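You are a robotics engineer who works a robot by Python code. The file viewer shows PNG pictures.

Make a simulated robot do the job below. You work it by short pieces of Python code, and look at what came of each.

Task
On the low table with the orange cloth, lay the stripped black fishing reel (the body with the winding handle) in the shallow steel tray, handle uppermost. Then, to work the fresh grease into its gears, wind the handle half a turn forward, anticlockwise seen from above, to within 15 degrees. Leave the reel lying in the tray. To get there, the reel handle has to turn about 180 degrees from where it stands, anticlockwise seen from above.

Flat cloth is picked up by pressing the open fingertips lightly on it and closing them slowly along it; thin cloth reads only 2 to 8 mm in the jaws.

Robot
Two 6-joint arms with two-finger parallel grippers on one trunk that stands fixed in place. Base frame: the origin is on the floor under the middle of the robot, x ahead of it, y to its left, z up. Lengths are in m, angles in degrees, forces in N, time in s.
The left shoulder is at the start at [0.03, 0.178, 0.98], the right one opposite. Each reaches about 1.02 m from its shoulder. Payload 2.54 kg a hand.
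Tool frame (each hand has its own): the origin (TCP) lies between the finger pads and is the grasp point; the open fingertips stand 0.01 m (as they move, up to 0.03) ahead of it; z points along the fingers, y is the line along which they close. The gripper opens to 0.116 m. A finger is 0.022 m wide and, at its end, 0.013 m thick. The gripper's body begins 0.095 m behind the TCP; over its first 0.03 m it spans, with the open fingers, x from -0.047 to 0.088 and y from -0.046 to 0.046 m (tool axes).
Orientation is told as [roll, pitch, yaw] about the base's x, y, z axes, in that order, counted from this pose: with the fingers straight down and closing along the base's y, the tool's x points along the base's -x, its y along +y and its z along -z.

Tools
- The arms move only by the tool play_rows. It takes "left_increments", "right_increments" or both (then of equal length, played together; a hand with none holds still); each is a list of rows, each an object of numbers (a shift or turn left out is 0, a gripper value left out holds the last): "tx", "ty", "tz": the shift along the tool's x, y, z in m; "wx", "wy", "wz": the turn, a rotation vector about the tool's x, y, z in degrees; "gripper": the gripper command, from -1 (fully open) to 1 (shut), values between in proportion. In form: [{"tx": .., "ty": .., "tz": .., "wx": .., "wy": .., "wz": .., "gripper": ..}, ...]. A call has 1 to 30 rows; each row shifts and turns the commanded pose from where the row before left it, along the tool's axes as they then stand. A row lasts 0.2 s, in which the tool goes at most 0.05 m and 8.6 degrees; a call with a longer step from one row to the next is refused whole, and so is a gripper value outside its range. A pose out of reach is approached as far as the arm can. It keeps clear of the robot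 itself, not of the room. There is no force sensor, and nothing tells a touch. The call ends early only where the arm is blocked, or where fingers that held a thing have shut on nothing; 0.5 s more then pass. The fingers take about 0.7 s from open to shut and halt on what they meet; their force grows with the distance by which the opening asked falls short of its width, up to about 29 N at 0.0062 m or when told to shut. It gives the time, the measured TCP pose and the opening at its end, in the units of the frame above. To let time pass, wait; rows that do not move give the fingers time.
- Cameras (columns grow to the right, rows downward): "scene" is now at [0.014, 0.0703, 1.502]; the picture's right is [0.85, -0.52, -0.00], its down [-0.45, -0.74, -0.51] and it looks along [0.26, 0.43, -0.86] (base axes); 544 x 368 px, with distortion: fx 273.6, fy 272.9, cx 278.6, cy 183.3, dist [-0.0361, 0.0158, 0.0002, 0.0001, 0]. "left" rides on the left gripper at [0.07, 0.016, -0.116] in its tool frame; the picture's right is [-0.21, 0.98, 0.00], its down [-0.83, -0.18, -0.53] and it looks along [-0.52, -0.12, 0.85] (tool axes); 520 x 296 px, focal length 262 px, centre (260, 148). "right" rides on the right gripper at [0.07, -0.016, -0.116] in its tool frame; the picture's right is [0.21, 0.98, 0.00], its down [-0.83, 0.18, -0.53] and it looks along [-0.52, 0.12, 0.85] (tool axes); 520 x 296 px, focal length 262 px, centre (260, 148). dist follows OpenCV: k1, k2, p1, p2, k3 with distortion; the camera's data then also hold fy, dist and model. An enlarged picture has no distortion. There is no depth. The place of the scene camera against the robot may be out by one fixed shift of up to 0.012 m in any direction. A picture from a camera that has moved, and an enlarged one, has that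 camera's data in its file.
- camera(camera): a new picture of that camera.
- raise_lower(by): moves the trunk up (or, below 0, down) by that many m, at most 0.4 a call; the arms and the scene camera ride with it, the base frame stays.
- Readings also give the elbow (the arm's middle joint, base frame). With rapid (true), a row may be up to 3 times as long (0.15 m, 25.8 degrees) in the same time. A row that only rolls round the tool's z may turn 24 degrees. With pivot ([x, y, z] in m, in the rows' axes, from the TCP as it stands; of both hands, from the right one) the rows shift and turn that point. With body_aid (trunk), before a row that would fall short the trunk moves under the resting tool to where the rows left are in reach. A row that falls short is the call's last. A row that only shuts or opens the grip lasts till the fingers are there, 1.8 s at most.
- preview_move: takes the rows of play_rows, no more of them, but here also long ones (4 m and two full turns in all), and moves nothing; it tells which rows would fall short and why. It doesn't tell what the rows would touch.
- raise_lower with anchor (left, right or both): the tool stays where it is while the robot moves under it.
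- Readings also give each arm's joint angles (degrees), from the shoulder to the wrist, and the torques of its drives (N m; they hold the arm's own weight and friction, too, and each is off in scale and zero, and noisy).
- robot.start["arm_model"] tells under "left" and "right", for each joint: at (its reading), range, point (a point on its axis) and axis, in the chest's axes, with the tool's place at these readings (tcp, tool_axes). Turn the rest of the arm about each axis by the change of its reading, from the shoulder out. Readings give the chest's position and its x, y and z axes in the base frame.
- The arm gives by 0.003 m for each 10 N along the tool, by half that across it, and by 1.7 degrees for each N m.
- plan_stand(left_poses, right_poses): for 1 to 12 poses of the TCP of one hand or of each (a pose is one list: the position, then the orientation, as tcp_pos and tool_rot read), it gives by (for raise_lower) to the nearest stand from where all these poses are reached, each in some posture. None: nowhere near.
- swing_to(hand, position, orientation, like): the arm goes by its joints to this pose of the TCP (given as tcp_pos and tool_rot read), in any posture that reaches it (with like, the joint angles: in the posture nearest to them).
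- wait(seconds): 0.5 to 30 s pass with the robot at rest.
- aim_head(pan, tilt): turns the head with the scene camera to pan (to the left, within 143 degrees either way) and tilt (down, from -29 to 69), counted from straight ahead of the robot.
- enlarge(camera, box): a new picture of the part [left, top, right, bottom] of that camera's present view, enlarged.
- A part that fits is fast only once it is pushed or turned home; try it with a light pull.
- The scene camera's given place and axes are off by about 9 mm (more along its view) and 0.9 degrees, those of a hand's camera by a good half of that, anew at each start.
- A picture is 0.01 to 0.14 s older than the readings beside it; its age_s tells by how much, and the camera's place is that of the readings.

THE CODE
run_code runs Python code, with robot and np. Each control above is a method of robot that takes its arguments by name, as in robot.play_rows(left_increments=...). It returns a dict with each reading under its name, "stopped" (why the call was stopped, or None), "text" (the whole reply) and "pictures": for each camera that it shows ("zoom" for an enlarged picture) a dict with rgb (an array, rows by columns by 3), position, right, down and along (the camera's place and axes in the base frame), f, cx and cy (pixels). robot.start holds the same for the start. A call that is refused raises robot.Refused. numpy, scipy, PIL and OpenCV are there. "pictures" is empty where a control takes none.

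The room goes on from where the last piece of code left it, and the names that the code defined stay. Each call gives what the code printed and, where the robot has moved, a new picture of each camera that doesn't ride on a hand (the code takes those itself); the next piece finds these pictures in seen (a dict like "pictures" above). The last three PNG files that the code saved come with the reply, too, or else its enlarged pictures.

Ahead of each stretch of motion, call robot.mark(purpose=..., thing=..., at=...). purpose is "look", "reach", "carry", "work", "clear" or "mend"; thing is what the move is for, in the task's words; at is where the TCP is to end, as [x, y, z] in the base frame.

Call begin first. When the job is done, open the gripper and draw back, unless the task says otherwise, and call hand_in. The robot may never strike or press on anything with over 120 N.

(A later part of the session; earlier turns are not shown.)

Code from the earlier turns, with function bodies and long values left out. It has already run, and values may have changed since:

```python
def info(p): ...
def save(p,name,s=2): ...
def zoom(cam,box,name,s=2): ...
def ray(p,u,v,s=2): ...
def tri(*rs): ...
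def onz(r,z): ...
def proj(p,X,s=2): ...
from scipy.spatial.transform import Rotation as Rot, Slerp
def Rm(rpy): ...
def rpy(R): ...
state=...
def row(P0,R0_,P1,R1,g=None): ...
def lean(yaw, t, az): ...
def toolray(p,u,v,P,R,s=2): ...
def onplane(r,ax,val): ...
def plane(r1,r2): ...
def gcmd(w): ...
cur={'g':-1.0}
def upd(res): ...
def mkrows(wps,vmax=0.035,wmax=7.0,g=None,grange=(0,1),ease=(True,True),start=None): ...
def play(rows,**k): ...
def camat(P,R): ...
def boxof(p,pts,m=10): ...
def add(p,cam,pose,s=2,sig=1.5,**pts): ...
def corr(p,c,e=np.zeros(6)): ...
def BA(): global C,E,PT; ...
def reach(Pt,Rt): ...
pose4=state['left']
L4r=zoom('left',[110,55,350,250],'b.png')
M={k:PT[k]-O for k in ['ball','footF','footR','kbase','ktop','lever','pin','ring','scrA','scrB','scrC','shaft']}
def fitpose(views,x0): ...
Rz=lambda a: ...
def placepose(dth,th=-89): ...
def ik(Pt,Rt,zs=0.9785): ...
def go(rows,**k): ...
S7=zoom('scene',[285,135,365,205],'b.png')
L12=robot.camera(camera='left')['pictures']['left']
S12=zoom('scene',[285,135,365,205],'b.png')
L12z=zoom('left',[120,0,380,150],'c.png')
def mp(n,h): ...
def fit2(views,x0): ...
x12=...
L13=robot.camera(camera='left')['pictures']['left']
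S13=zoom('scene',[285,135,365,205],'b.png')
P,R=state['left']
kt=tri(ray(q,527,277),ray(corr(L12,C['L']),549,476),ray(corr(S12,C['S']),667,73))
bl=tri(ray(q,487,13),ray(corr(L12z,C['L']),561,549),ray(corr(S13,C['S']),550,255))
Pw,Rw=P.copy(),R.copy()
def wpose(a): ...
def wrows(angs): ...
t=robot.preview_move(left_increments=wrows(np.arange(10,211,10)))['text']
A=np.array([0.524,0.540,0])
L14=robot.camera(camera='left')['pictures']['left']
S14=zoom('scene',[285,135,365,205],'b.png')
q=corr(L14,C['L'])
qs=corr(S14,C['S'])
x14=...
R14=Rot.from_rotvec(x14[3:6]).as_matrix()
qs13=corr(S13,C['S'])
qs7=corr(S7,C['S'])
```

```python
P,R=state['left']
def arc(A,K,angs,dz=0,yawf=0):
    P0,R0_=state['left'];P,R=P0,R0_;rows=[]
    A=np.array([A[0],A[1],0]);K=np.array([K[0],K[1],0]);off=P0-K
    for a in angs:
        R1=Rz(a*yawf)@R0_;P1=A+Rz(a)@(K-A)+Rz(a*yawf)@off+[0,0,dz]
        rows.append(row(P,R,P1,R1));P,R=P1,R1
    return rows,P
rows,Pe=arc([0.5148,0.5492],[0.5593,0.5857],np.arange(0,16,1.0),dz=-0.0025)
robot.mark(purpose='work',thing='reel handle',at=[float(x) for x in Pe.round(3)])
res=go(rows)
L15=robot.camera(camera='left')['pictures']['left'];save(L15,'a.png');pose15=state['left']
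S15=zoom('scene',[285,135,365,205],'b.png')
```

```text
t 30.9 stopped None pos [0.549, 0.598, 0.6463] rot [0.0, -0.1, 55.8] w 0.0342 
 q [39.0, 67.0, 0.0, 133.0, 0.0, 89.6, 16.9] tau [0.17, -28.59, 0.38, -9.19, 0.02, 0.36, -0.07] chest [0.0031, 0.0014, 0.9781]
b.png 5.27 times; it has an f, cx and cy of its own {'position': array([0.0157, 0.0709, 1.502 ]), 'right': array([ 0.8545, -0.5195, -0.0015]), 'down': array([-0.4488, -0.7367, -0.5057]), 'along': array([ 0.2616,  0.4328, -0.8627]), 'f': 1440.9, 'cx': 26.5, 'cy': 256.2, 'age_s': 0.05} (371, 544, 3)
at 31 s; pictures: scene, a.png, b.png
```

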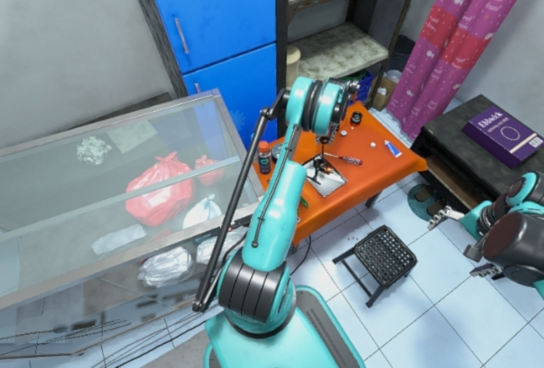

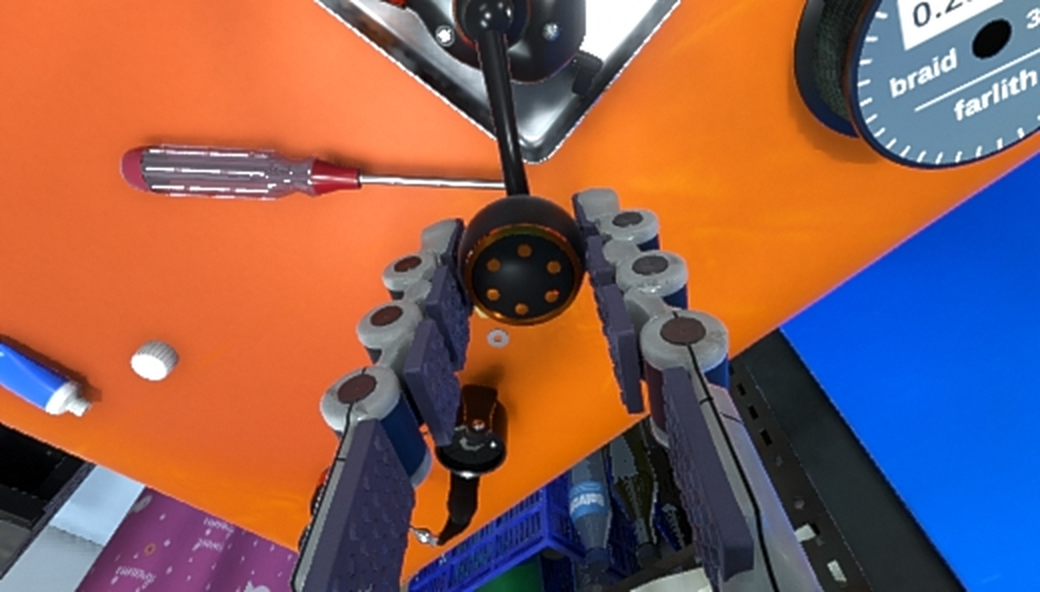

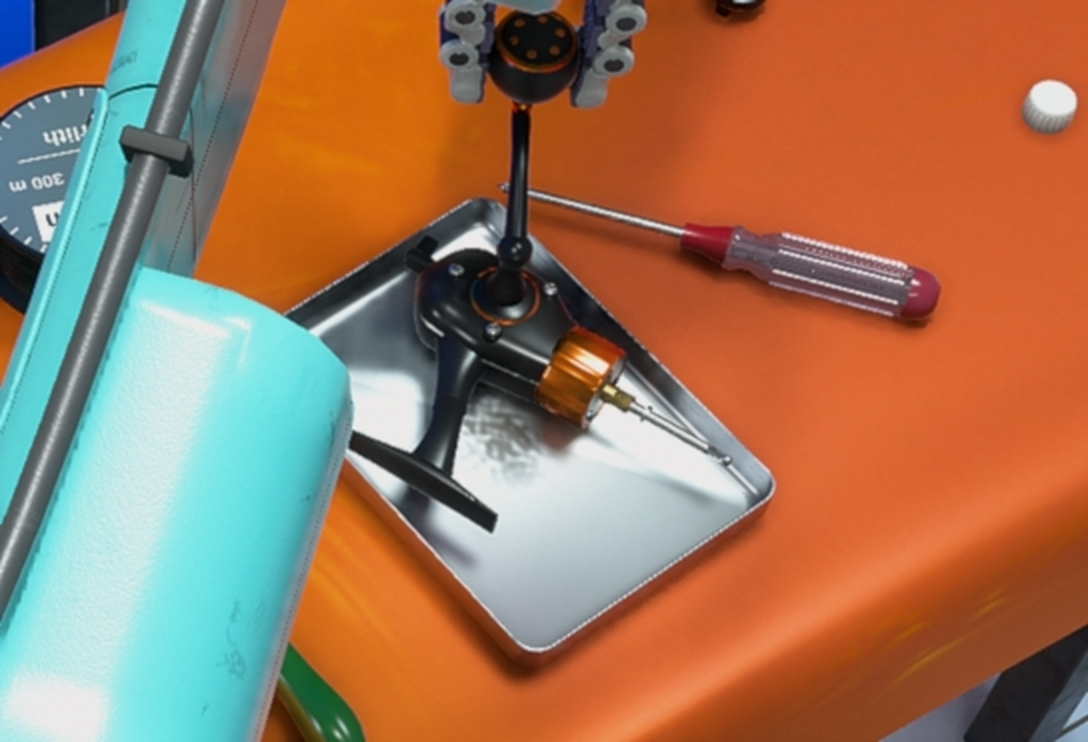

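```python
q=corr(L15,C['L']);qs=corr(S15,C['S'])
x15=fit2([(q,dict(scrA=(552,32),scrC=(444,35),ball=(487,12),ktop=(524,280))),(qs,dict(shaft=(731,462),scrA=(456,270),scrB=(493,331),scrC=(549,290),ktop=(535,37),ball=(515,249),ring=(505,295),kbase=(521,107),footF=(497,516)))],x14)
R15=Rot.from_rotvec(x15[3:6]).as_matrix()
for n in M: print(n,(x15[:3]+R15@mp(n,x15[6])).round(4))
for uv in [(774,487),(537,651),(481,199)]: print(onz(ray(qs,*uv),0.5335))
S15z=zoom('scene',[300,150,350,195],'a.png')
Rc=robot.camera(camera='right')['pictures']['right'];save(Rc,'b.png')
R15z=zoom('right',[435,45,520,145],'c.png')
```

```text
pos [0.5144 0.5481 0.539 ] euler [ -0.7  -1.1 -66.6] handle 14.5 res mm [-1.  -0.9 -0.9  0.  -0.5  0.7 -0.5 -0.5 -0.8 -0.9 -0.5  0.2 -0.4 -0.5
  0.4 -0.3  0.1  0.8 -0.7  0.1 -0.3  0.1 -0.5 -0.4 -0.2 -0.4]
ball [0.5134 0.5484 0.5879]
footF [0.4565 0.4703 0.5469]
footR [0.431  0.5317 0.5457]
kbase [0.5479 0.5958 0.6035]
ktop [0.548  0.5956 0.6442]
lever [0.5144 0.5937 0.5394]
pin [0.5082 0.5532 0.5863]
ring [0.5145 0.5485 0.5558]
scrA [0.5045 0.5686 0.5559]
scrB [0.5004 0.5371 0.5562]
scrC [0.5322 0.5417 0.5554]
shaft [0.5519 0.4465 0.5413]
stemA [0.4674 0.5173 0.5399]
stemB [0.475  0.5249 0.5397]
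stemC [0.4824 0.533  0.5395]
stem0 [0.4596 0.5101 0.5401]
[0.5637 0.4305 0.5335]
[0.4409 0.4189 0.5335]
[0.5467 0.6049 0.5335]
a.png 8.19 times; it has an f, cx and cy of its own {'position': array([0.0157, 0.0709, 1.502 ]), 'right': array([ 0.8545, -0.5195, -0.0015]), 'down': array([-0.4488, -0.7367, -0.5057]), 'along': array([ 0.2616,  0.4328, -0.8627]), 'f': 2241.7, 'cx': -109.0, 'cy': 274.5, 'age_s': 0.05} (371, 544, 3)
c.png 2.96 times; it has an f, cx and cy of its own {'position': array([0.4003, 0.0161, 0.9953]), 'right': array([-0.214 ,  0.9768, -0.0019]), 'down': array([0.8265, 0.1821, 0.5326]), 'along': array([ 0.5206,  0.1124, -0.8463]), 'f': 774.3, 'cx': -249.6, 'cy': 304.9, 'age_s': 0.026} (296, 520, 3)
at 31 s; pictures: a.png, b.png, c.png
```

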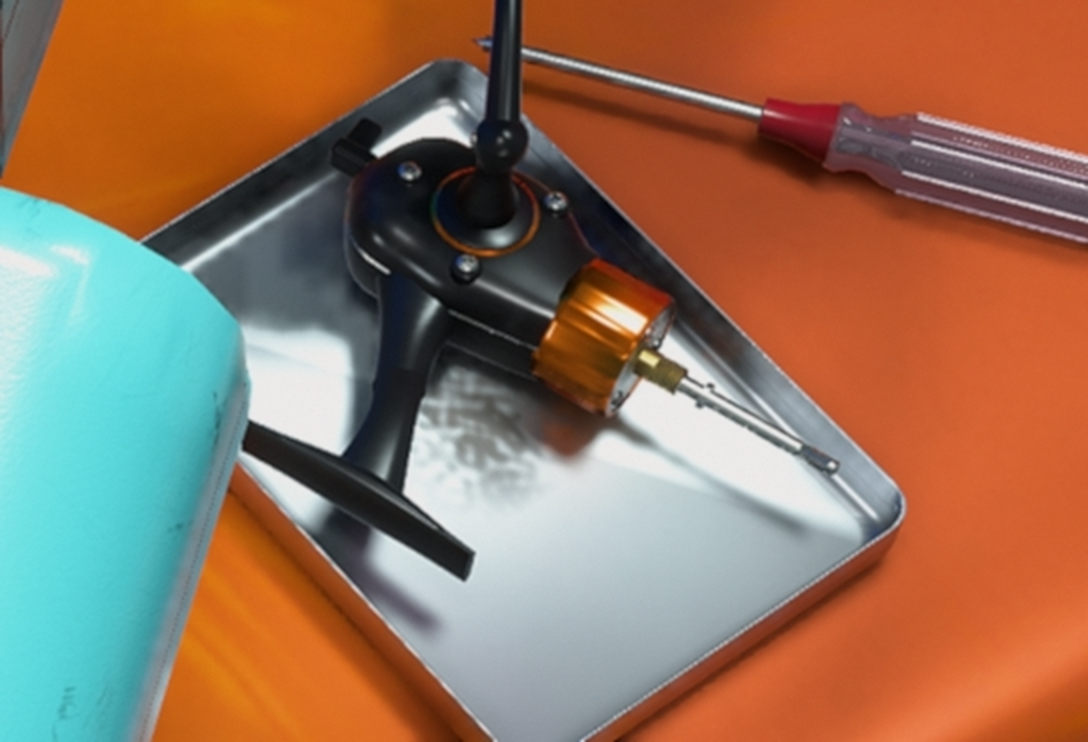

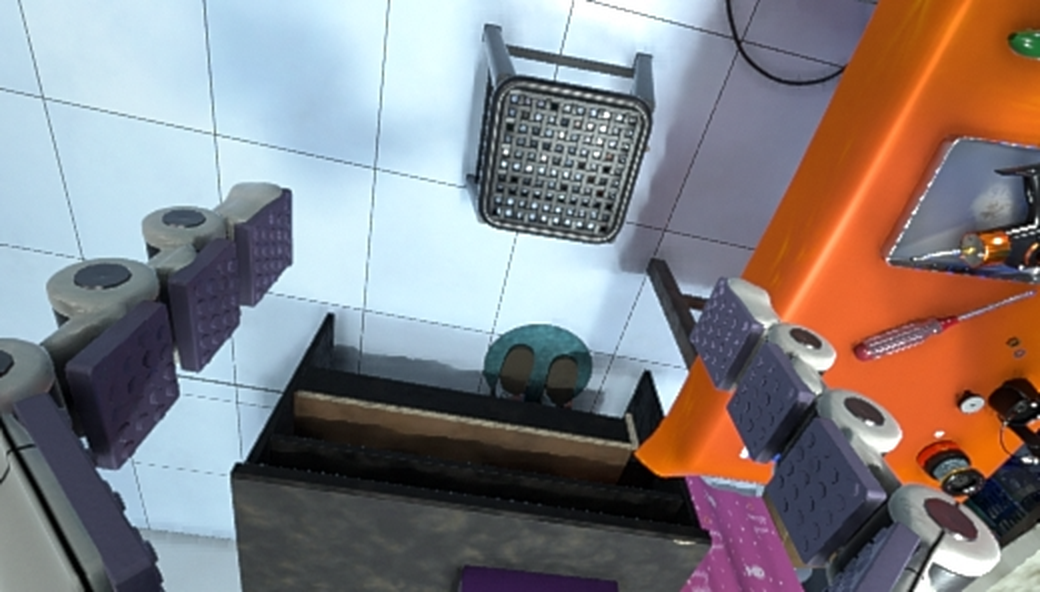

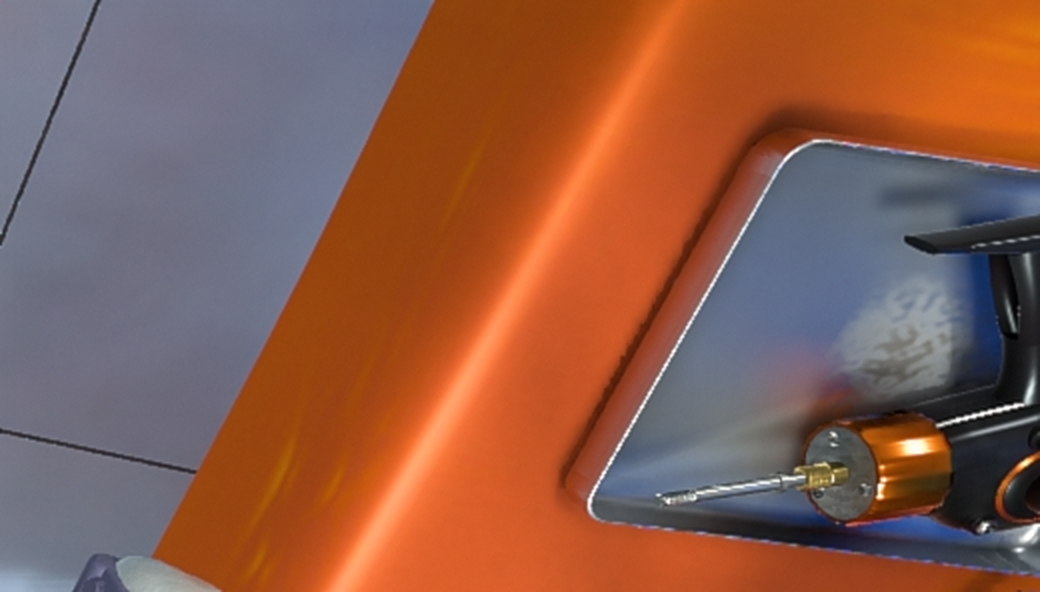

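```python
state['right']=(np.array(res['right_tcp_pos']),Rm(res['right_tool_rot']))
F=x15[:3]+R15@M['footF'];Fr=x15[:3]+R15@M['footR'];u=(Fr-F);u[2]=0;u/=np.linalg.norm(u);n=np.array([u[1],-u[0],0]);print(F,u,n)
def rpose(t,az,uc=0.007,zt=0.5352):
    z=np.array([np.sin(np.radians(t))*np.cos(np.radians(az)),np.sin(np.radians(t))*np.sin(np.radians(az)),-np.cos(np.radians(t))])
    y=np.cross(z,-u);y/=np.linalg.norm(y);x=np.cross(y,z);Rr=np.array([x,y,z]).T
    mid=F+0.0008*n;mid[2]=0.541
    tip=mid+u*uc;d=z-(z@u)*u;tip=tip+d/d[2]*(zt-tip[2])
    return tip-0.03*z,Rr
def ikr(P,R): return ik([P[0],-P[1],P[2]],np.diag([1,-1,1])@R)
Pr,Rr0=state['right']
lrows,Pe=arc([0.514,0.5484],[0.548,0.5957],np.arange(20,181,20))
for t in [30,35,40]:
  for az in [75,80,85,90]:
    Pq,Rq=rpose(t,az);Ppre=Pq-0.06*Rq[:,2]
    rr=[row(Pr,Rr0,Ppre,Rq),row(Ppre,Rq,Pq,Rq)]
    txt=robot.preview_move(right_increments=rr+[{}]*len(lrows),left_increments=[{}]*2+lrows)['text']
    print(t,az,Pq.round(3),'tilt',np.degrees(np.arcsin(Rq[2,1])).round(1),ikr(Pq,Rq),txt[:260])
```

```text
[0.45647022 0.47031494 0.54689441] [-0.38347089  0.92355296  0.        ] [0.92355296 0.38347089 0.        ]
30 75 [0.453 0.463 0.561] tilt -19.4 [ 81.7 141.7] every row is in reach
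30 80 [0.454 0.463 0.561] tilt -17.3 [ 82.3 140.7] every row is in reach
30 85 [0.455 0.463 0.561] tilt -15.0 [ 83.  139.5] every row is in reach
30 90 [0.456 0.463 0.561] tilt -12.5 [ 83.9 138. ] every row is in reach
35 75 [0.452 0.461 0.56 ] tilt -23.1 [ 81.6 145.7] every row is in reach
35 80 [0.454 0.461 0.56 ] tilt -20.6 [ 82.2 144.6] every row is in reach
35 85 [0.455 0.461 0.56 ] tilt -17.9 [ 83.  143.2] every row is in reach
35 90 [0.456 0.46  0.56 ] tilt -15.0 [ 83.9 141.5] every row is in reach
40 75 [0.452 0.46  0.558] tilt -27.1 [ 82.2 149.3] every row is in reach
40 80 [0.454 0.459 0.558] tilt -24.3 [ 82.8 148.1] every row is in reach
40 85 [0.455 0.459 0.558] tilt -21.2 [ 83.5 146.6] every row is in reach
40 90 [0.456 0.459 0.558] tilt -17.8 [ 84.5 144.7] right hand would fall short: row 2 (row 2: joint 2 at its end (1 is at the shoulder); short by 0.003 m and 0.0 degrees; no clear posture reaches the last pose from here; it does with the tool turned by [7.0, -10.0, -8.0] degrees about the base axes; with body_
at 31 s; pictures: scene
```

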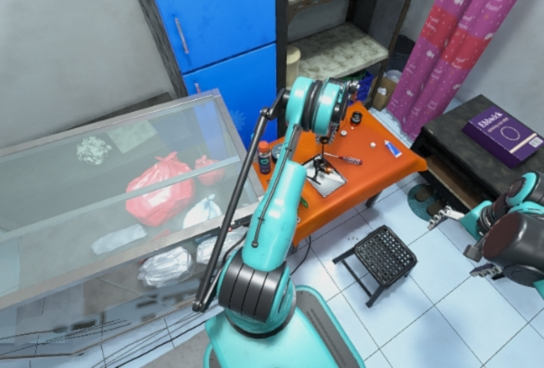

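```python
from scipy.spatial import cKDTree
def boxpts(lo,hi,s=0.005):
    g=np.meshgrid(*[np.linspace(a,b,int((b-a)/s)+2) for a,b in zip(lo,hi)]);return np.array([x.ravel() for x in g]).T
def hand(w,side):
    ps=[]
    for sg in(1,-1):
        f=boxpts([-.013,w/2,-.045],[.013,w/2+.024,.03]);f[:,1]*=sg;ps.append(f)
        f=boxpts([-.013,0,-.095],[.013,.024,-.045]);f[:,1]+=np.interp(f[:,2],[-.095,-.045],[.02,w/2]);f[:,1]*=sg;ps.append(f)
    ps.append(boxpts([-.047,-.046,-.135],[.047,.046,-.095]))
    ps.append(boxpts([.045,side*.016-.025,-.145],[.095,side*.016+.025,-.098]))
    c=boxpts([-.06,-.06,-.30],[.06,.06,-.135],0.008);ps.append(c[np.hypot(c[:,0],c[:,1])<.06])
    return np.vstack(ps)
HL=hand(.037,1);HR=hand(.008,-1)
for t,az in [(30,85),(35,85),(33,83)]:
  Pq,Rq=rpose(t,az);tree=cKDTree(Pq+HR@Rq.T)
  for yaw in [0,30,56,90]:
    out=[]
    for a in [0,60,120,140,165,180]:
        K=np.array([.514,.5484,0])+Rz(a)@(np.array([.548,.5957,.6463])-[.514,.5484,0])
        out.append(tree.query(K+HL@Rm([0,0,yaw]).T)[0].min())
    print(t,az,yaw,np.round(out,3))
```

```text
30 85 0 [0.102 0.087 0.042 0.022 0.002 0.001]
30 85 30 [0.096 0.09  0.042 0.022 0.007 0.011]
30 85 56 [0.079 0.08  0.051 0.034 0.013 0.003]
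30 85 90 [0.073 0.067 0.031 0.014 0.001 0.001]
35 85 0 [0.104 0.088 0.05  0.033 0.011 0.002]
35 85 30 [0.108 0.091 0.049 0.033 0.015 0.018]
35 85 56 [0.092 0.092 0.057 0.042 0.028 0.015]
35 85 90 [0.085 0.08  0.044 0.031 0.012 0.003]
33 83 0 [0.103 0.088 0.048 0.029 0.007 0.002]
33 83 30 [0.103 0.091 0.047 0.028 0.014 0.018]
33 83 56 [0.088 0.086 0.056 0.04  0.019 0.007]
33 83 90 [0.082 0.074 0.04  0.023 0.005 0.001]
at 31 s; pictures: none, as the robot has not moved
```

```python
curR={'g':-1.0}
def goR(rows):
    t=robot.preview_move(right_increments=rows)['text'];assert t.startswith('every row'),t
    res=robot.play_rows(right_increments=rows)
    state['right']=(np.array(res['right_tcp_pos']),Rm(res['right_tool_rot']))
    for r_ in rows:
        if 'gripper' in r_:curR['g']=r_['gripper']
    print('R',res['right_tcp_pos'],res['right_tool_rot'],res['right_gripper_width'],res['right_joint angles'],res['right_joint torques'])
    return upd(res)
def mkR(wps,**k):
    g0=cur['g'];cur['g']=curR['g'];r_=mkrows(wps,start=state['right'],**k);cur['g']=g0;return r_
Pq,Rq=rpose(35,84);Ppre=Pq-0.04*Rq[:,2];Pr,Rr0=state['right']
rows=mkR([(np.array([0.455,0.33,0.715]),Slerp([0,1],Rot.from_matrix([Rr0,Rq]))(0.8).as_matrix()),(Ppre,Rq)],g=gcmd(0.018),grange=(0.1,0.7))
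print(len(rows),Ppre,rpy(Rq))
robot.mark(purpose='reach',thing='stripped black fishing reel',at=[float(x) for x in Pq.round(3)])
res=goR(rows)
R16=robot.camera(camera='right')['pictures']['right'];save(R16,'a.png');pose16=state['right']
S16=zoom('scene',[285,135,365,205],'b.png')
R16z=zoom('right',[190,60,340,170],'c.png')
```

```text
19 [0.45212041 0.43790045 0.59254064] [-21.17628711 -28.54137603 123.03539938]
R [0.4503, 0.4367, 0.5971] [-21.4, -28.5, 122.9] 0.0179 [-49.6, 74.8, 0.0, 146.7, 21.4, 61.4, -73.5] [0.04, -28.12, 0.98, -9.43, 0.49, -0.79, -0.03]
t 36.4 stopped None pos [0.5487, 0.5982, 0.6462] rot [0.1, -0.1, 55.8] w 0.0342 
 q [38.9, 66.9, 0.0, 133.1, -0.2, 89.6, 17.0] tau [-0.42, -28.08, 0.35, -9.27, 0.11, 0.21, -0.04] chest [0.0024, 0.0023, 0.9774]
b.png 5.27 times; it has an f, cx and cy of its own {'position': array([0.0159, 0.0725, 1.5019]), 'right': array([ 0.8545, -0.5195, -0.001 ]), 'down': array([-0.4489, -0.7373, -0.5049]), 'along': array([ 0.2615,  0.4319, -0.8632]), 'f': 1440.9, 'cx': 26.5, 'cy': 256.2, 'age_s': 0.028} (371, 544, 3)
c.png 2.69 times; it has an f, cx and cy of its own {'position': array([0.4903, 0.3247, 0.661 ]), 'right': array([-0.7528, -0.5106, -0.4154]), 'down': array([-0.5884,  0.2391,  0.7723]), 'along': array([-0.295 ,  0.8259, -0.4805]), 'f': 703.9, 'cx': 246.5, 'cy': 236.8, 'age_s': 0.038} (296, 520, 3)
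at 36 s; pictures: scene, a.png, b.png, c.png
```

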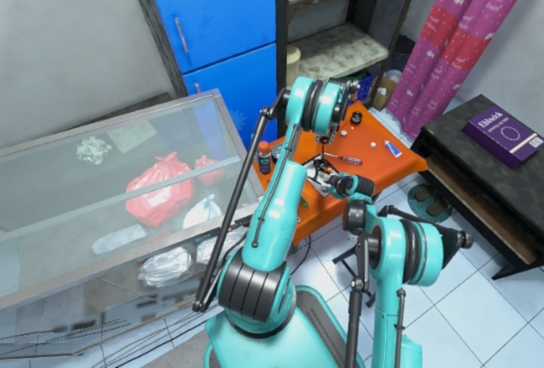

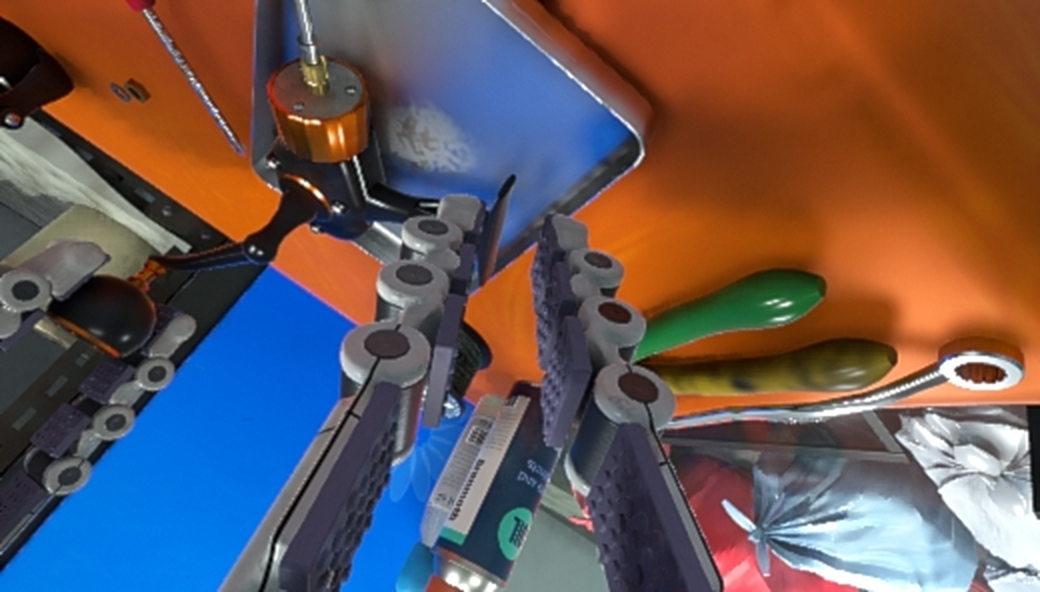

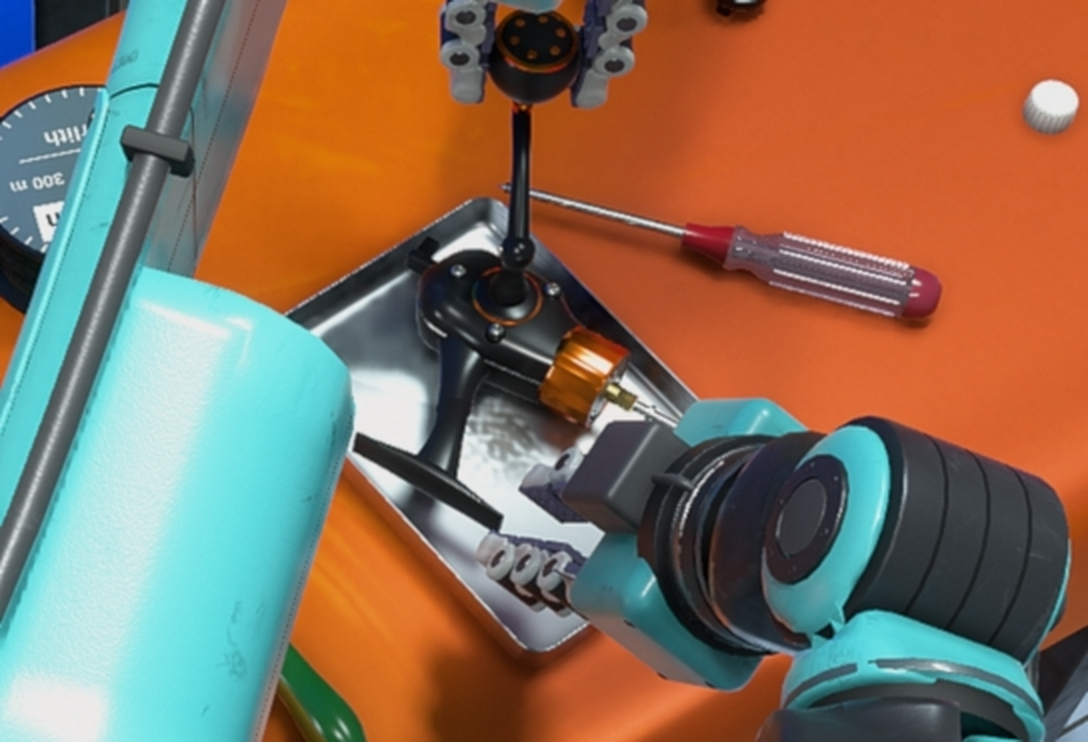

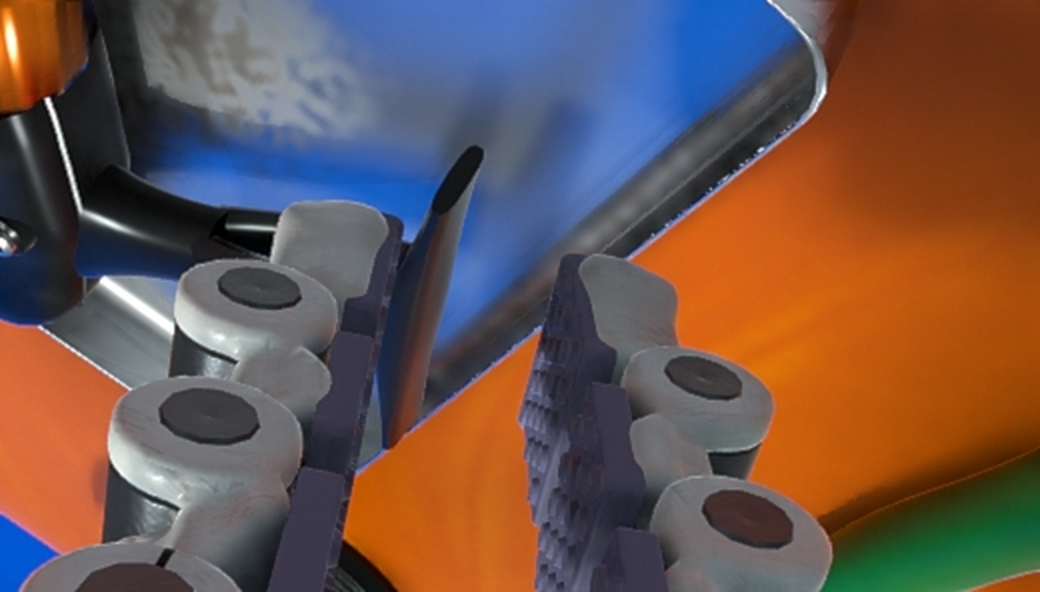

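```python
Pr,Rr_=state['right']
# knuckle centres from the calibrated left camera (opening 0.016)
ql=corr(L4r,C['L'])
kn={'1':((488,227),(720,177)),'2':((467,304),(745,250)),'3':((433,413),(779,353))}
KN={}
for k,(a,b) in kn.items():
    ra=toolray(ql,*a,*pose4);rb=toolray(ql,*b,*pose4);m=np.array([1,-1,1])
    KN[k]=tri((ra[0]*m,ra[1]*m),rb);print(k,KN[k])
qr=corr(R16,C['R']);qrz=corr(R16z,C['R'])
for k,(p_,a,b) in {'1':(qrz,(259,288),(703,377)),'2':(qrz,(209,415),(748,518)),'3':(qr,(386,343),(638,387))}.items():
    ra=toolray(p_,*a,Pr,Rr_);rb=toolray(p_,*b,Pr,Rr_);print(k,tri((ra[0]*m,ra[1]*m),rb),onplane(ra,0,KN[k][0][0]),onplane(rb,0,KN[k][0][0]),onplane(ra,2,KN[k][0][2]),onplane(rb,2,KN[k][0][2]))
M['footFb']=M['footF']-[0,0,0.012]
x16=fit2([(qrz,dict(footF=(438,212),footFb=(478,146),footR=(388,450))),(qr,dict(ball=(257,250),scrB=(339,209),scrC=(274,164),scrA=(317,228),kbase=(158,264)))],x15)
R16r=Rot.from_rotvec(x16[3:6]).as_matrix()
for n_ in ['footF','footFb','footR','stem0']:
    X=x16[:3]+R16r@M[n_];X2=x15[:3]+R15@M[n_];print(n_,X.round(4),(Rr_.T@(X-Pr)).round(4),X2.round(4),(Rr_.T@(X2-Pr)).round(4),'target',(Rq.T@(X2-Pq)).round(4))
print(tri(ray(qrz,438,212),ray(corr(S16,C['S']),501,516)))
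for uv in [(640,250),(780,140),(450,400)]: print(onz(ray(qrz,*uv),0.533))
```

```text
1 (array([0.0108, 0.0217, 0.0112]), array([0.0003, 0.0003]))
2 (array([ 0.009 ,  0.0226, -0.0115]), array([0.0001, 0.0001]))
3 (array([ 0.0089,  0.0232, -0.0375]), array([0., 0.]))
1 (array([0.006 , 0.0242, 0.0207]), array([0., 0.])) [ 0.0108 -0.0235  0.0108] [0.0108 0.0214 0.0109] [ 0.0106 -0.0235  0.0112] [0.0107 0.0215 0.0112]
2 (array([ 0.006 ,  0.0249, -0.0063]), array([0., 0.])) [ 0.009  -0.0245 -0.0111] [ 0.009   0.0231 -0.0112] [ 0.0092 -0.0244 -0.0115] [ 0.0092  0.023  -0.0115]
3 (array([ 0.0051,  0.026 , -0.0323]), array([0., 0.])) [ 0.0089 -0.0254 -0.0368] [ 0.0089  0.0237 -0.0369] [ 0.0094 -0.0253 -0.0375] [ 0.0094  0.0235 -0.0375]
pos [0.5165 0.55   0.5395] euler [ -2.    0.2 -65.1] handle 15.1 res mm [ 0.1 -0.5  0.3  0.4 -0.2 -0.   0.5  0.5 -0.4  0.  -0.5 -0.6 -0.1  0.7
  0.3 -0.4]
footF [0.4607 0.4708 0.5482] [ 0.0032 -0.0057  0.0602] [0.4565 0.4703 0.5469] [ 0.0021 -0.0014  0.0607] target [ 0.     -0.0011  0.0161]
footFb [0.4603 0.4706 0.5362] [ 0.0088 -0.0014  0.0699] [0.4564 0.47   0.5349] [0.008  0.0026 0.0703] target [0.0059 0.0028 0.0258]
footR [0.4337 0.5315 0.5486] [-0.0547 -0.004   0.0928] [0.431  0.5317 0.5457] [-0.0548 -0.0008  0.095 ] target [-0.0569 -0.0007  0.0506]
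stem0 [0.4627 0.5107 0.5418] [-0.0223 -0.0197  0.0883] [0.4596 0.5101 0.5401] [-0.0225 -0.0163  0.0892] target [-0.0245 -0.0162  0.0446]
(array([0.4591, 0.4707, 0.5471]), array([0.0018, 0.0018]))
[0.434  0.4681 0.533 ]
[0.4368 0.4366 0.533 ]
[0.4285 0.5311 0.533 ]
at 36 s; pictures: none, as the robot has not moved
```

```python
Pr,Rr_=state['right'];Pt=Pr+Rr_@[0.002,-0.003,0.044];print(Pt,ikr(Pt,Rr_))
robot.mark(purpose='reach',thing='stripped black fishing reel',at=[float(x) for x in Pt.round(3)])
res=goR(mkR([(Pr+Rr_@[0.002,-0.003,0.025],Rr_),(Pt,Rr_)],vmax=0.011))
R17=robot.camera(camera='right')['pictures']['right'];save(R17,'a.png');pose17=state['right']
S17=zoom('scene',[285,135,365,205],'b.png')
R17z=zoom('right',[190,60,340,170],'c.png')
```

```text
[0.45674565 0.4614358  0.56110564] [ 82.7 143.3]
R [0.458, 0.4612, 0.5596] [-21.3, -28.5, 122.9] 0.0179 [-50.6, 82.5, 0.0, 143.4, 20.9, 61.1, -72.5] [-0.26, -28.7, 0.54, -10.45, 0.42, -0.94, 0.09]
t 38.1 stopped None pos [0.5487, 0.5983, 0.6462] rot [0.1, 0.0, 55.8] w 0.0342 
 q [38.9, 66.8, 0.0, 133.1, -0.2, 89.6, 17.0] tau [-0.38, -28.21, 0.23, -9.13, 0.08, 0.18, -0.04] chest [0.0024, 0.0024, 0.9774]
b.png 5.27 times; it has an f, cx and cy of its own {'position': array([0.016 , 0.0727, 1.5019]), 'right': array([ 0.8545, -0.5195, -0.001 ]), 'down': array([-0.4489, -0.7373, -0.5048]), 'along': array([ 0.2615,  0.4318, -0.8633]), 'f': 1440.9, 'cx': 26.5, 'cy': 256.2, 'age_s': 0.049} (371, 544, 3)
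c.png 2.69 times; it has an f, cx and cy of its own {'position': array([0.4975, 0.35  , 0.6252]), 'right': array([-0.7527, -0.5104, -0.4158]), 'down': array([-0.5887,  0.2391,  0.7722]), 'along': array([-0.2947,  0.826 , -0.4805]), 'f': 703.9, 'cx': 246.5, 'cy': 236.8, 'age_s': 0.025} (296, 520, 3)
at 38 s; pictures: scene, a.png, b.png, c.png
```

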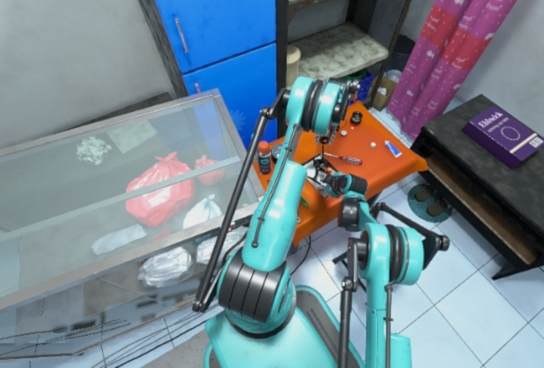

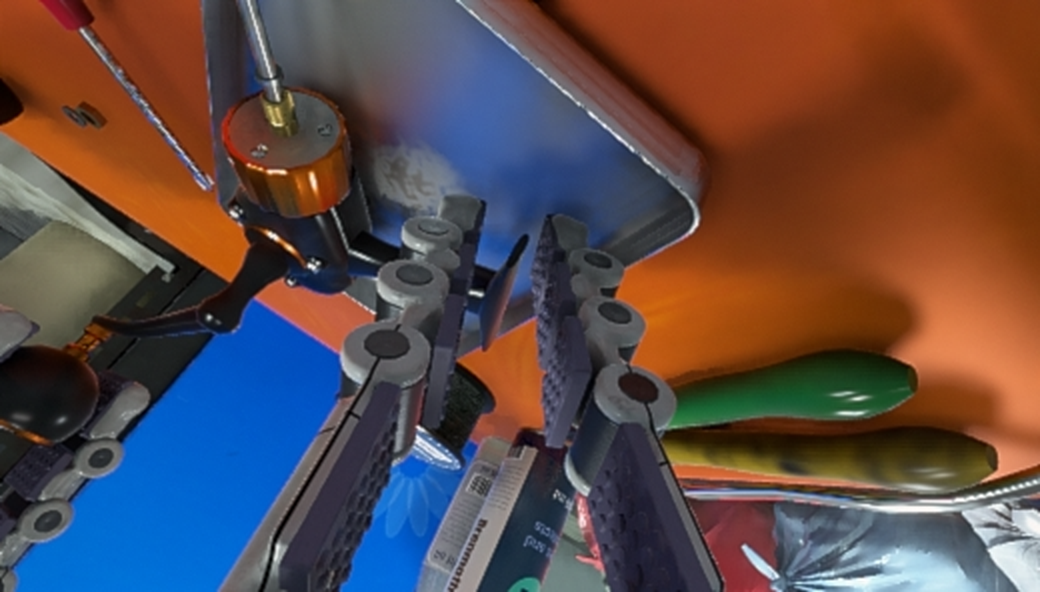

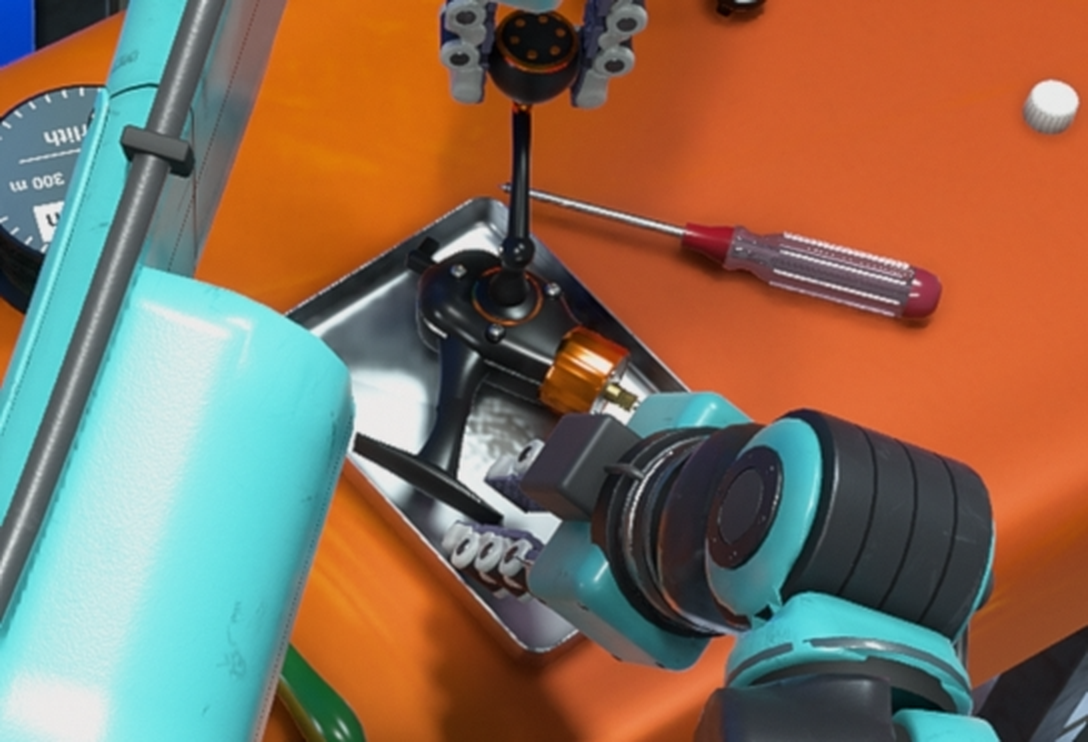

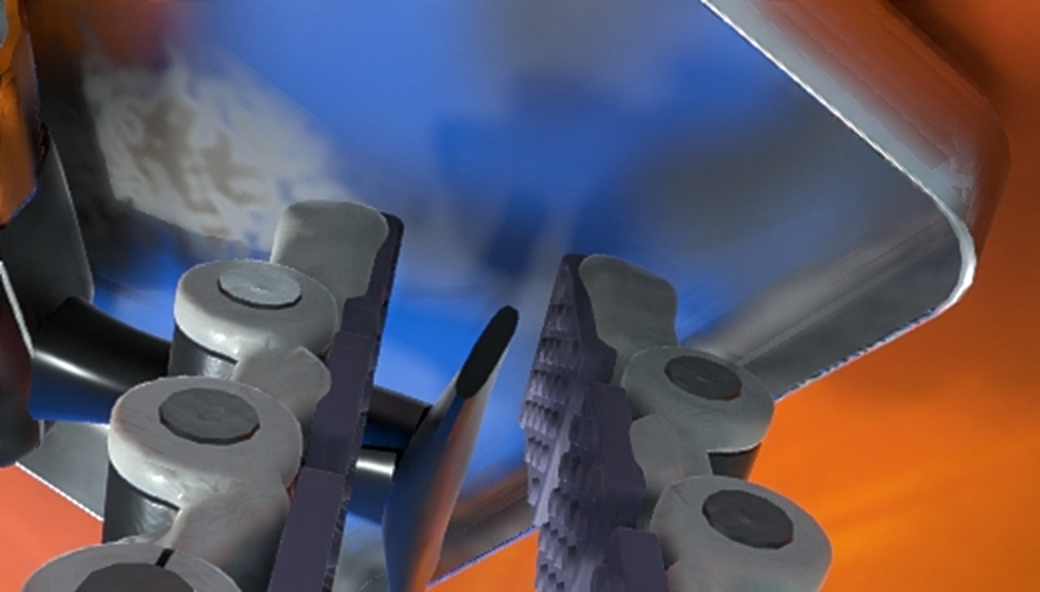

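```python
Pr,Rr_=state['right'];q17=corr(R17z,C['R'])
for a,b in [((438,212),(462,398)),((478,146),(512,306))]:
    X=tri(ray(qrz,*a),ray(q17,*b));print(X,(Rr_.T@(X[0]-Pr)).round(4))
Pt=Pr+u*0.003+Rr_[:,1]*0.0005
print(ikr(Pt,Rr_))
robot.mark(purpose='reach',thing='stripped black fishing reel',at=[float(x) for x in Pt.round(3)])
res=goR([row(Pr,Rr_,Pt,Rr_,gcmd(0.013)),dict(gripper=gcmd(0.0055))])
R18=robot.camera(camera='right')['pictures']['right'];save(R18,'a.png');pose18=state['right']
S18=zoom('scene',[285,135,365,205],'b.png')
R18z=zoom('right',[190,60,340,170],'c.png')
```

```text
(array([0.4609, 0.4684, 0.5504]), array([0.0001, 0.0001])) [ 0.0005 -0.0022  0.0118]
(array([0.4607, 0.47  , 0.5363]), array([0.0003, 0.0003])) [0.0059 0.0019 0.0243]
[ 83.2 142.9]
R [0.4572, 0.4649, 0.5604] [-20.7, -28.3, 122.5] 0.0071 [-50.8, 82.7, 0.0, 142.8, 20.8, 61.5, -71.9] [-0.6, -28.91, 0.79, -11.57, 0.68, -1.53, -0.15]
t 38.9 stopped None pos [0.5487, 0.5985, 0.6462] rot [-0.1, -0.2, 55.8] w 0.0342 
 q [39.0, 66.8, 0.0, 133.2, 0.0, 89.5, 16.9] tau [-0.17, -27.91, 0.38, -9.19, 0.19, 0.45, -0.07] chest [0.0024, 0.0023, 0.9774]
b.png 5.27 times; it has an f, cx and cy of its own {'position': array([0.016 , 0.0727, 1.5019]), 'right': array([ 0.8544, -0.5195, -0.001 ]), 'down': array([-0.4489, -0.7373, -0.5048]), 'along': array([ 0.2615,  0.4318, -0.8633]), 'f': 1440.9, 'cx': 26.5, 'cy': 256.2, 'age_s': 0.034} (371, 544, 3)
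c.png 2.69 times; it has an f, cx and cy of its own {'position': array([0.4965, 0.3526, 0.6252]), 'right': array([-0.7572, -0.5127, -0.4047]), 'down': array([-0.5811,  0.2459,  0.7758]), 'along': array([-0.2983,  0.8226, -0.484 ]), 'f': 703.9, 'cx': 246.5, 'cy': 236.8, 'age_s': 0.043} (296, 520, 3)
at 39 s; pictures: scene, a.png, b.png, c.png
```

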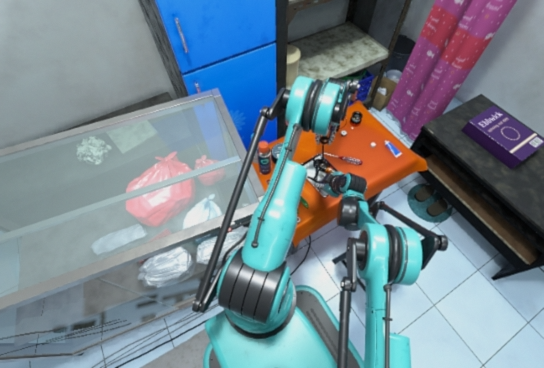

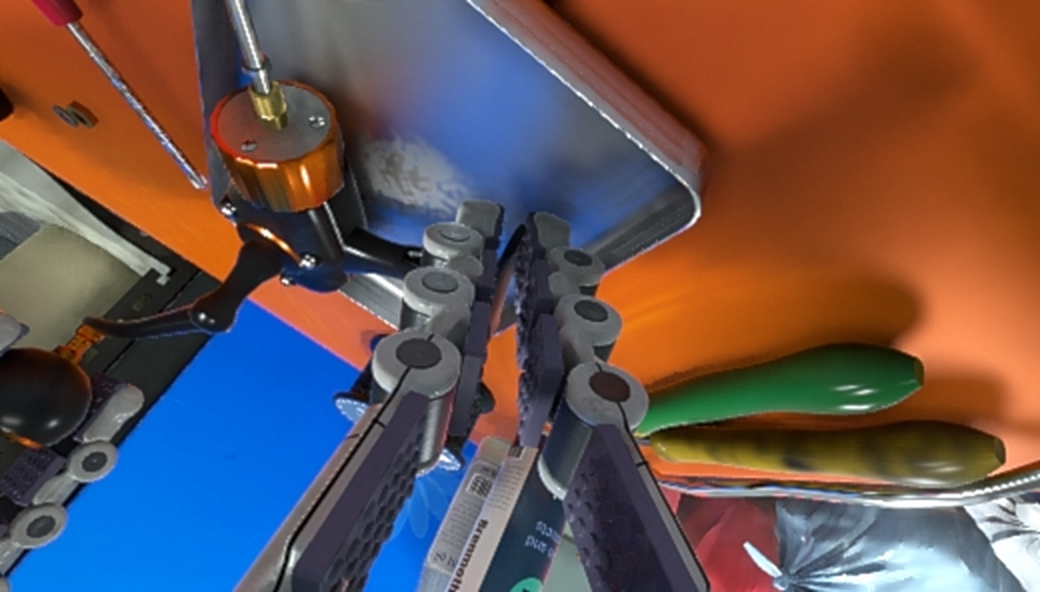

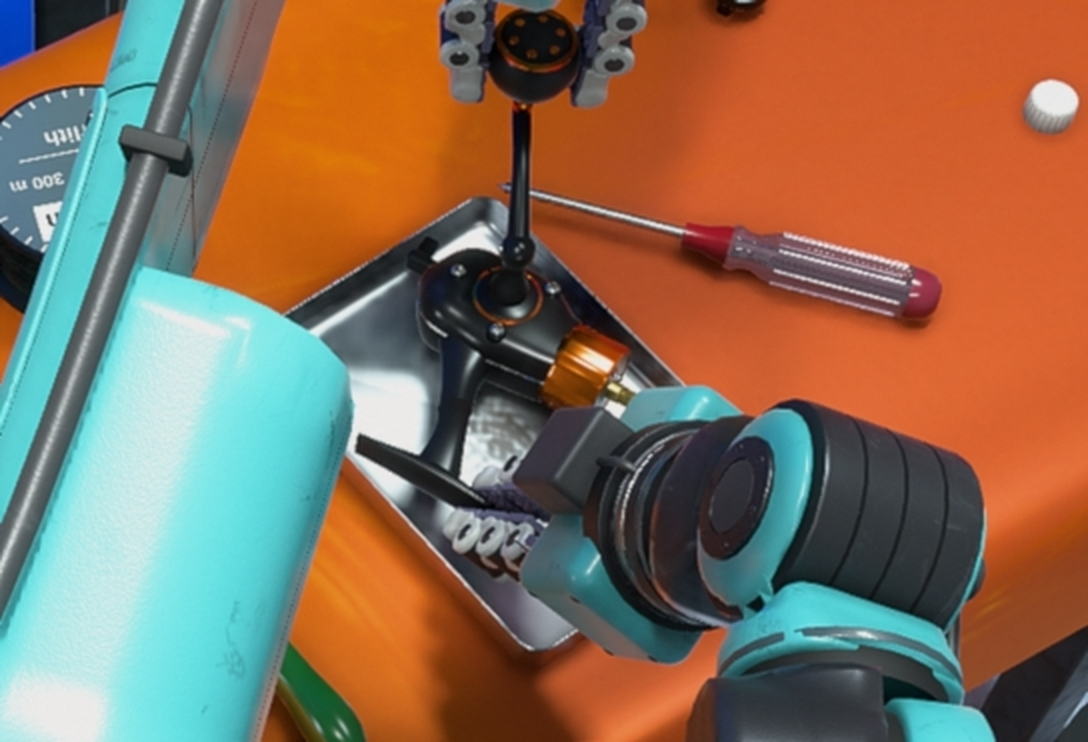

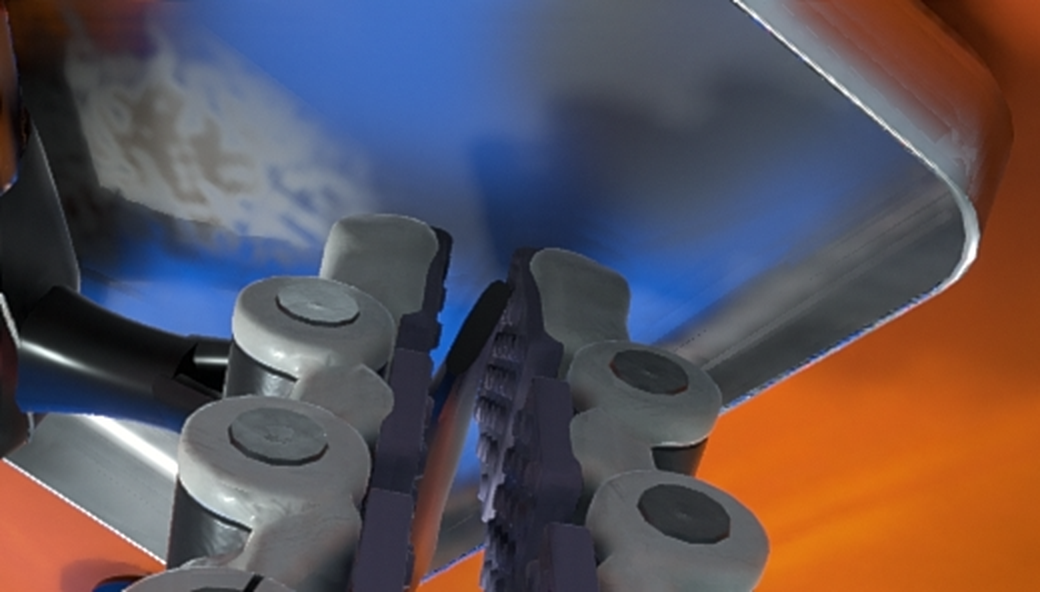

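```python
P,R=state['left']
K=np.array([0.548,0.5957])+(P-pose15[0])[:2];az0=np.degrees(np.arctan2(*(K-[0.5143,0.5487])[::-1]));A2=K-0.0578*np.array([np.cos(np.radians(az0)),np.sin(np.radians(az0))]);print(K,A2,az0)
rows,Pe=arc(A2,K,[2,6]+list(np.arange(12,97,6))+[100,102])
robot.mark(purpose='work',thing='reel handle',at=[0.471,0.514,0.646])
res=go(rows)
L19=robot.camera(camera='left')['pictures']['left'];save(L19,'a.png');pose19=state['left']
S19=zoom('scene',[285,135,365,205],'b.png')
R19=robot.camera(camera='right')['pictures']['right'];save(R19,'c.png')
print(Pe,res['right_tcp_pos'],res['right_gripper_width'],res['right_joint torques'])
```

```text
[0.5477 0.5962] [0.51445374 0.54891865] 54.88672762738717
t 43.1 stopped None pos [0.4619, 0.5744, 0.6468] rot [-0.3, -0.3, 55.9] w 0.0342 
 q [42.7, 58.0, 0.0, 146.3, 0.3, 89.4, 13.3] tau [-1.66, -25.15, 0.47, -7.26, 0.22, 0.07, 0.04] chest [0.0023, 0.0024, 0.9774]
b.png 5.27 times; it has an f, cx and cy of its own {'position': array([0.0158, 0.0728, 1.5019]), 'right': array([ 0.8545, -0.5195, -0.0009]), 'down': array([-0.4488, -0.7374, -0.5048]), 'along': array([ 0.2616,  0.4317, -0.8632]), 'f': 1440.9, 'cx': 26.5, 'cy': 256.2, 'age_s': 0.034} (371, 544, 3)
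[0.46229331 0.57390805 0.6462    ] [0.4572, 0.4649, 0.5595] 0.007 [-1.65, -29.85, 0.91, -10.85, 1.04, -1.33, -0.18]
at 43 s; pictures: scene, a.png, b.png, c.png
```

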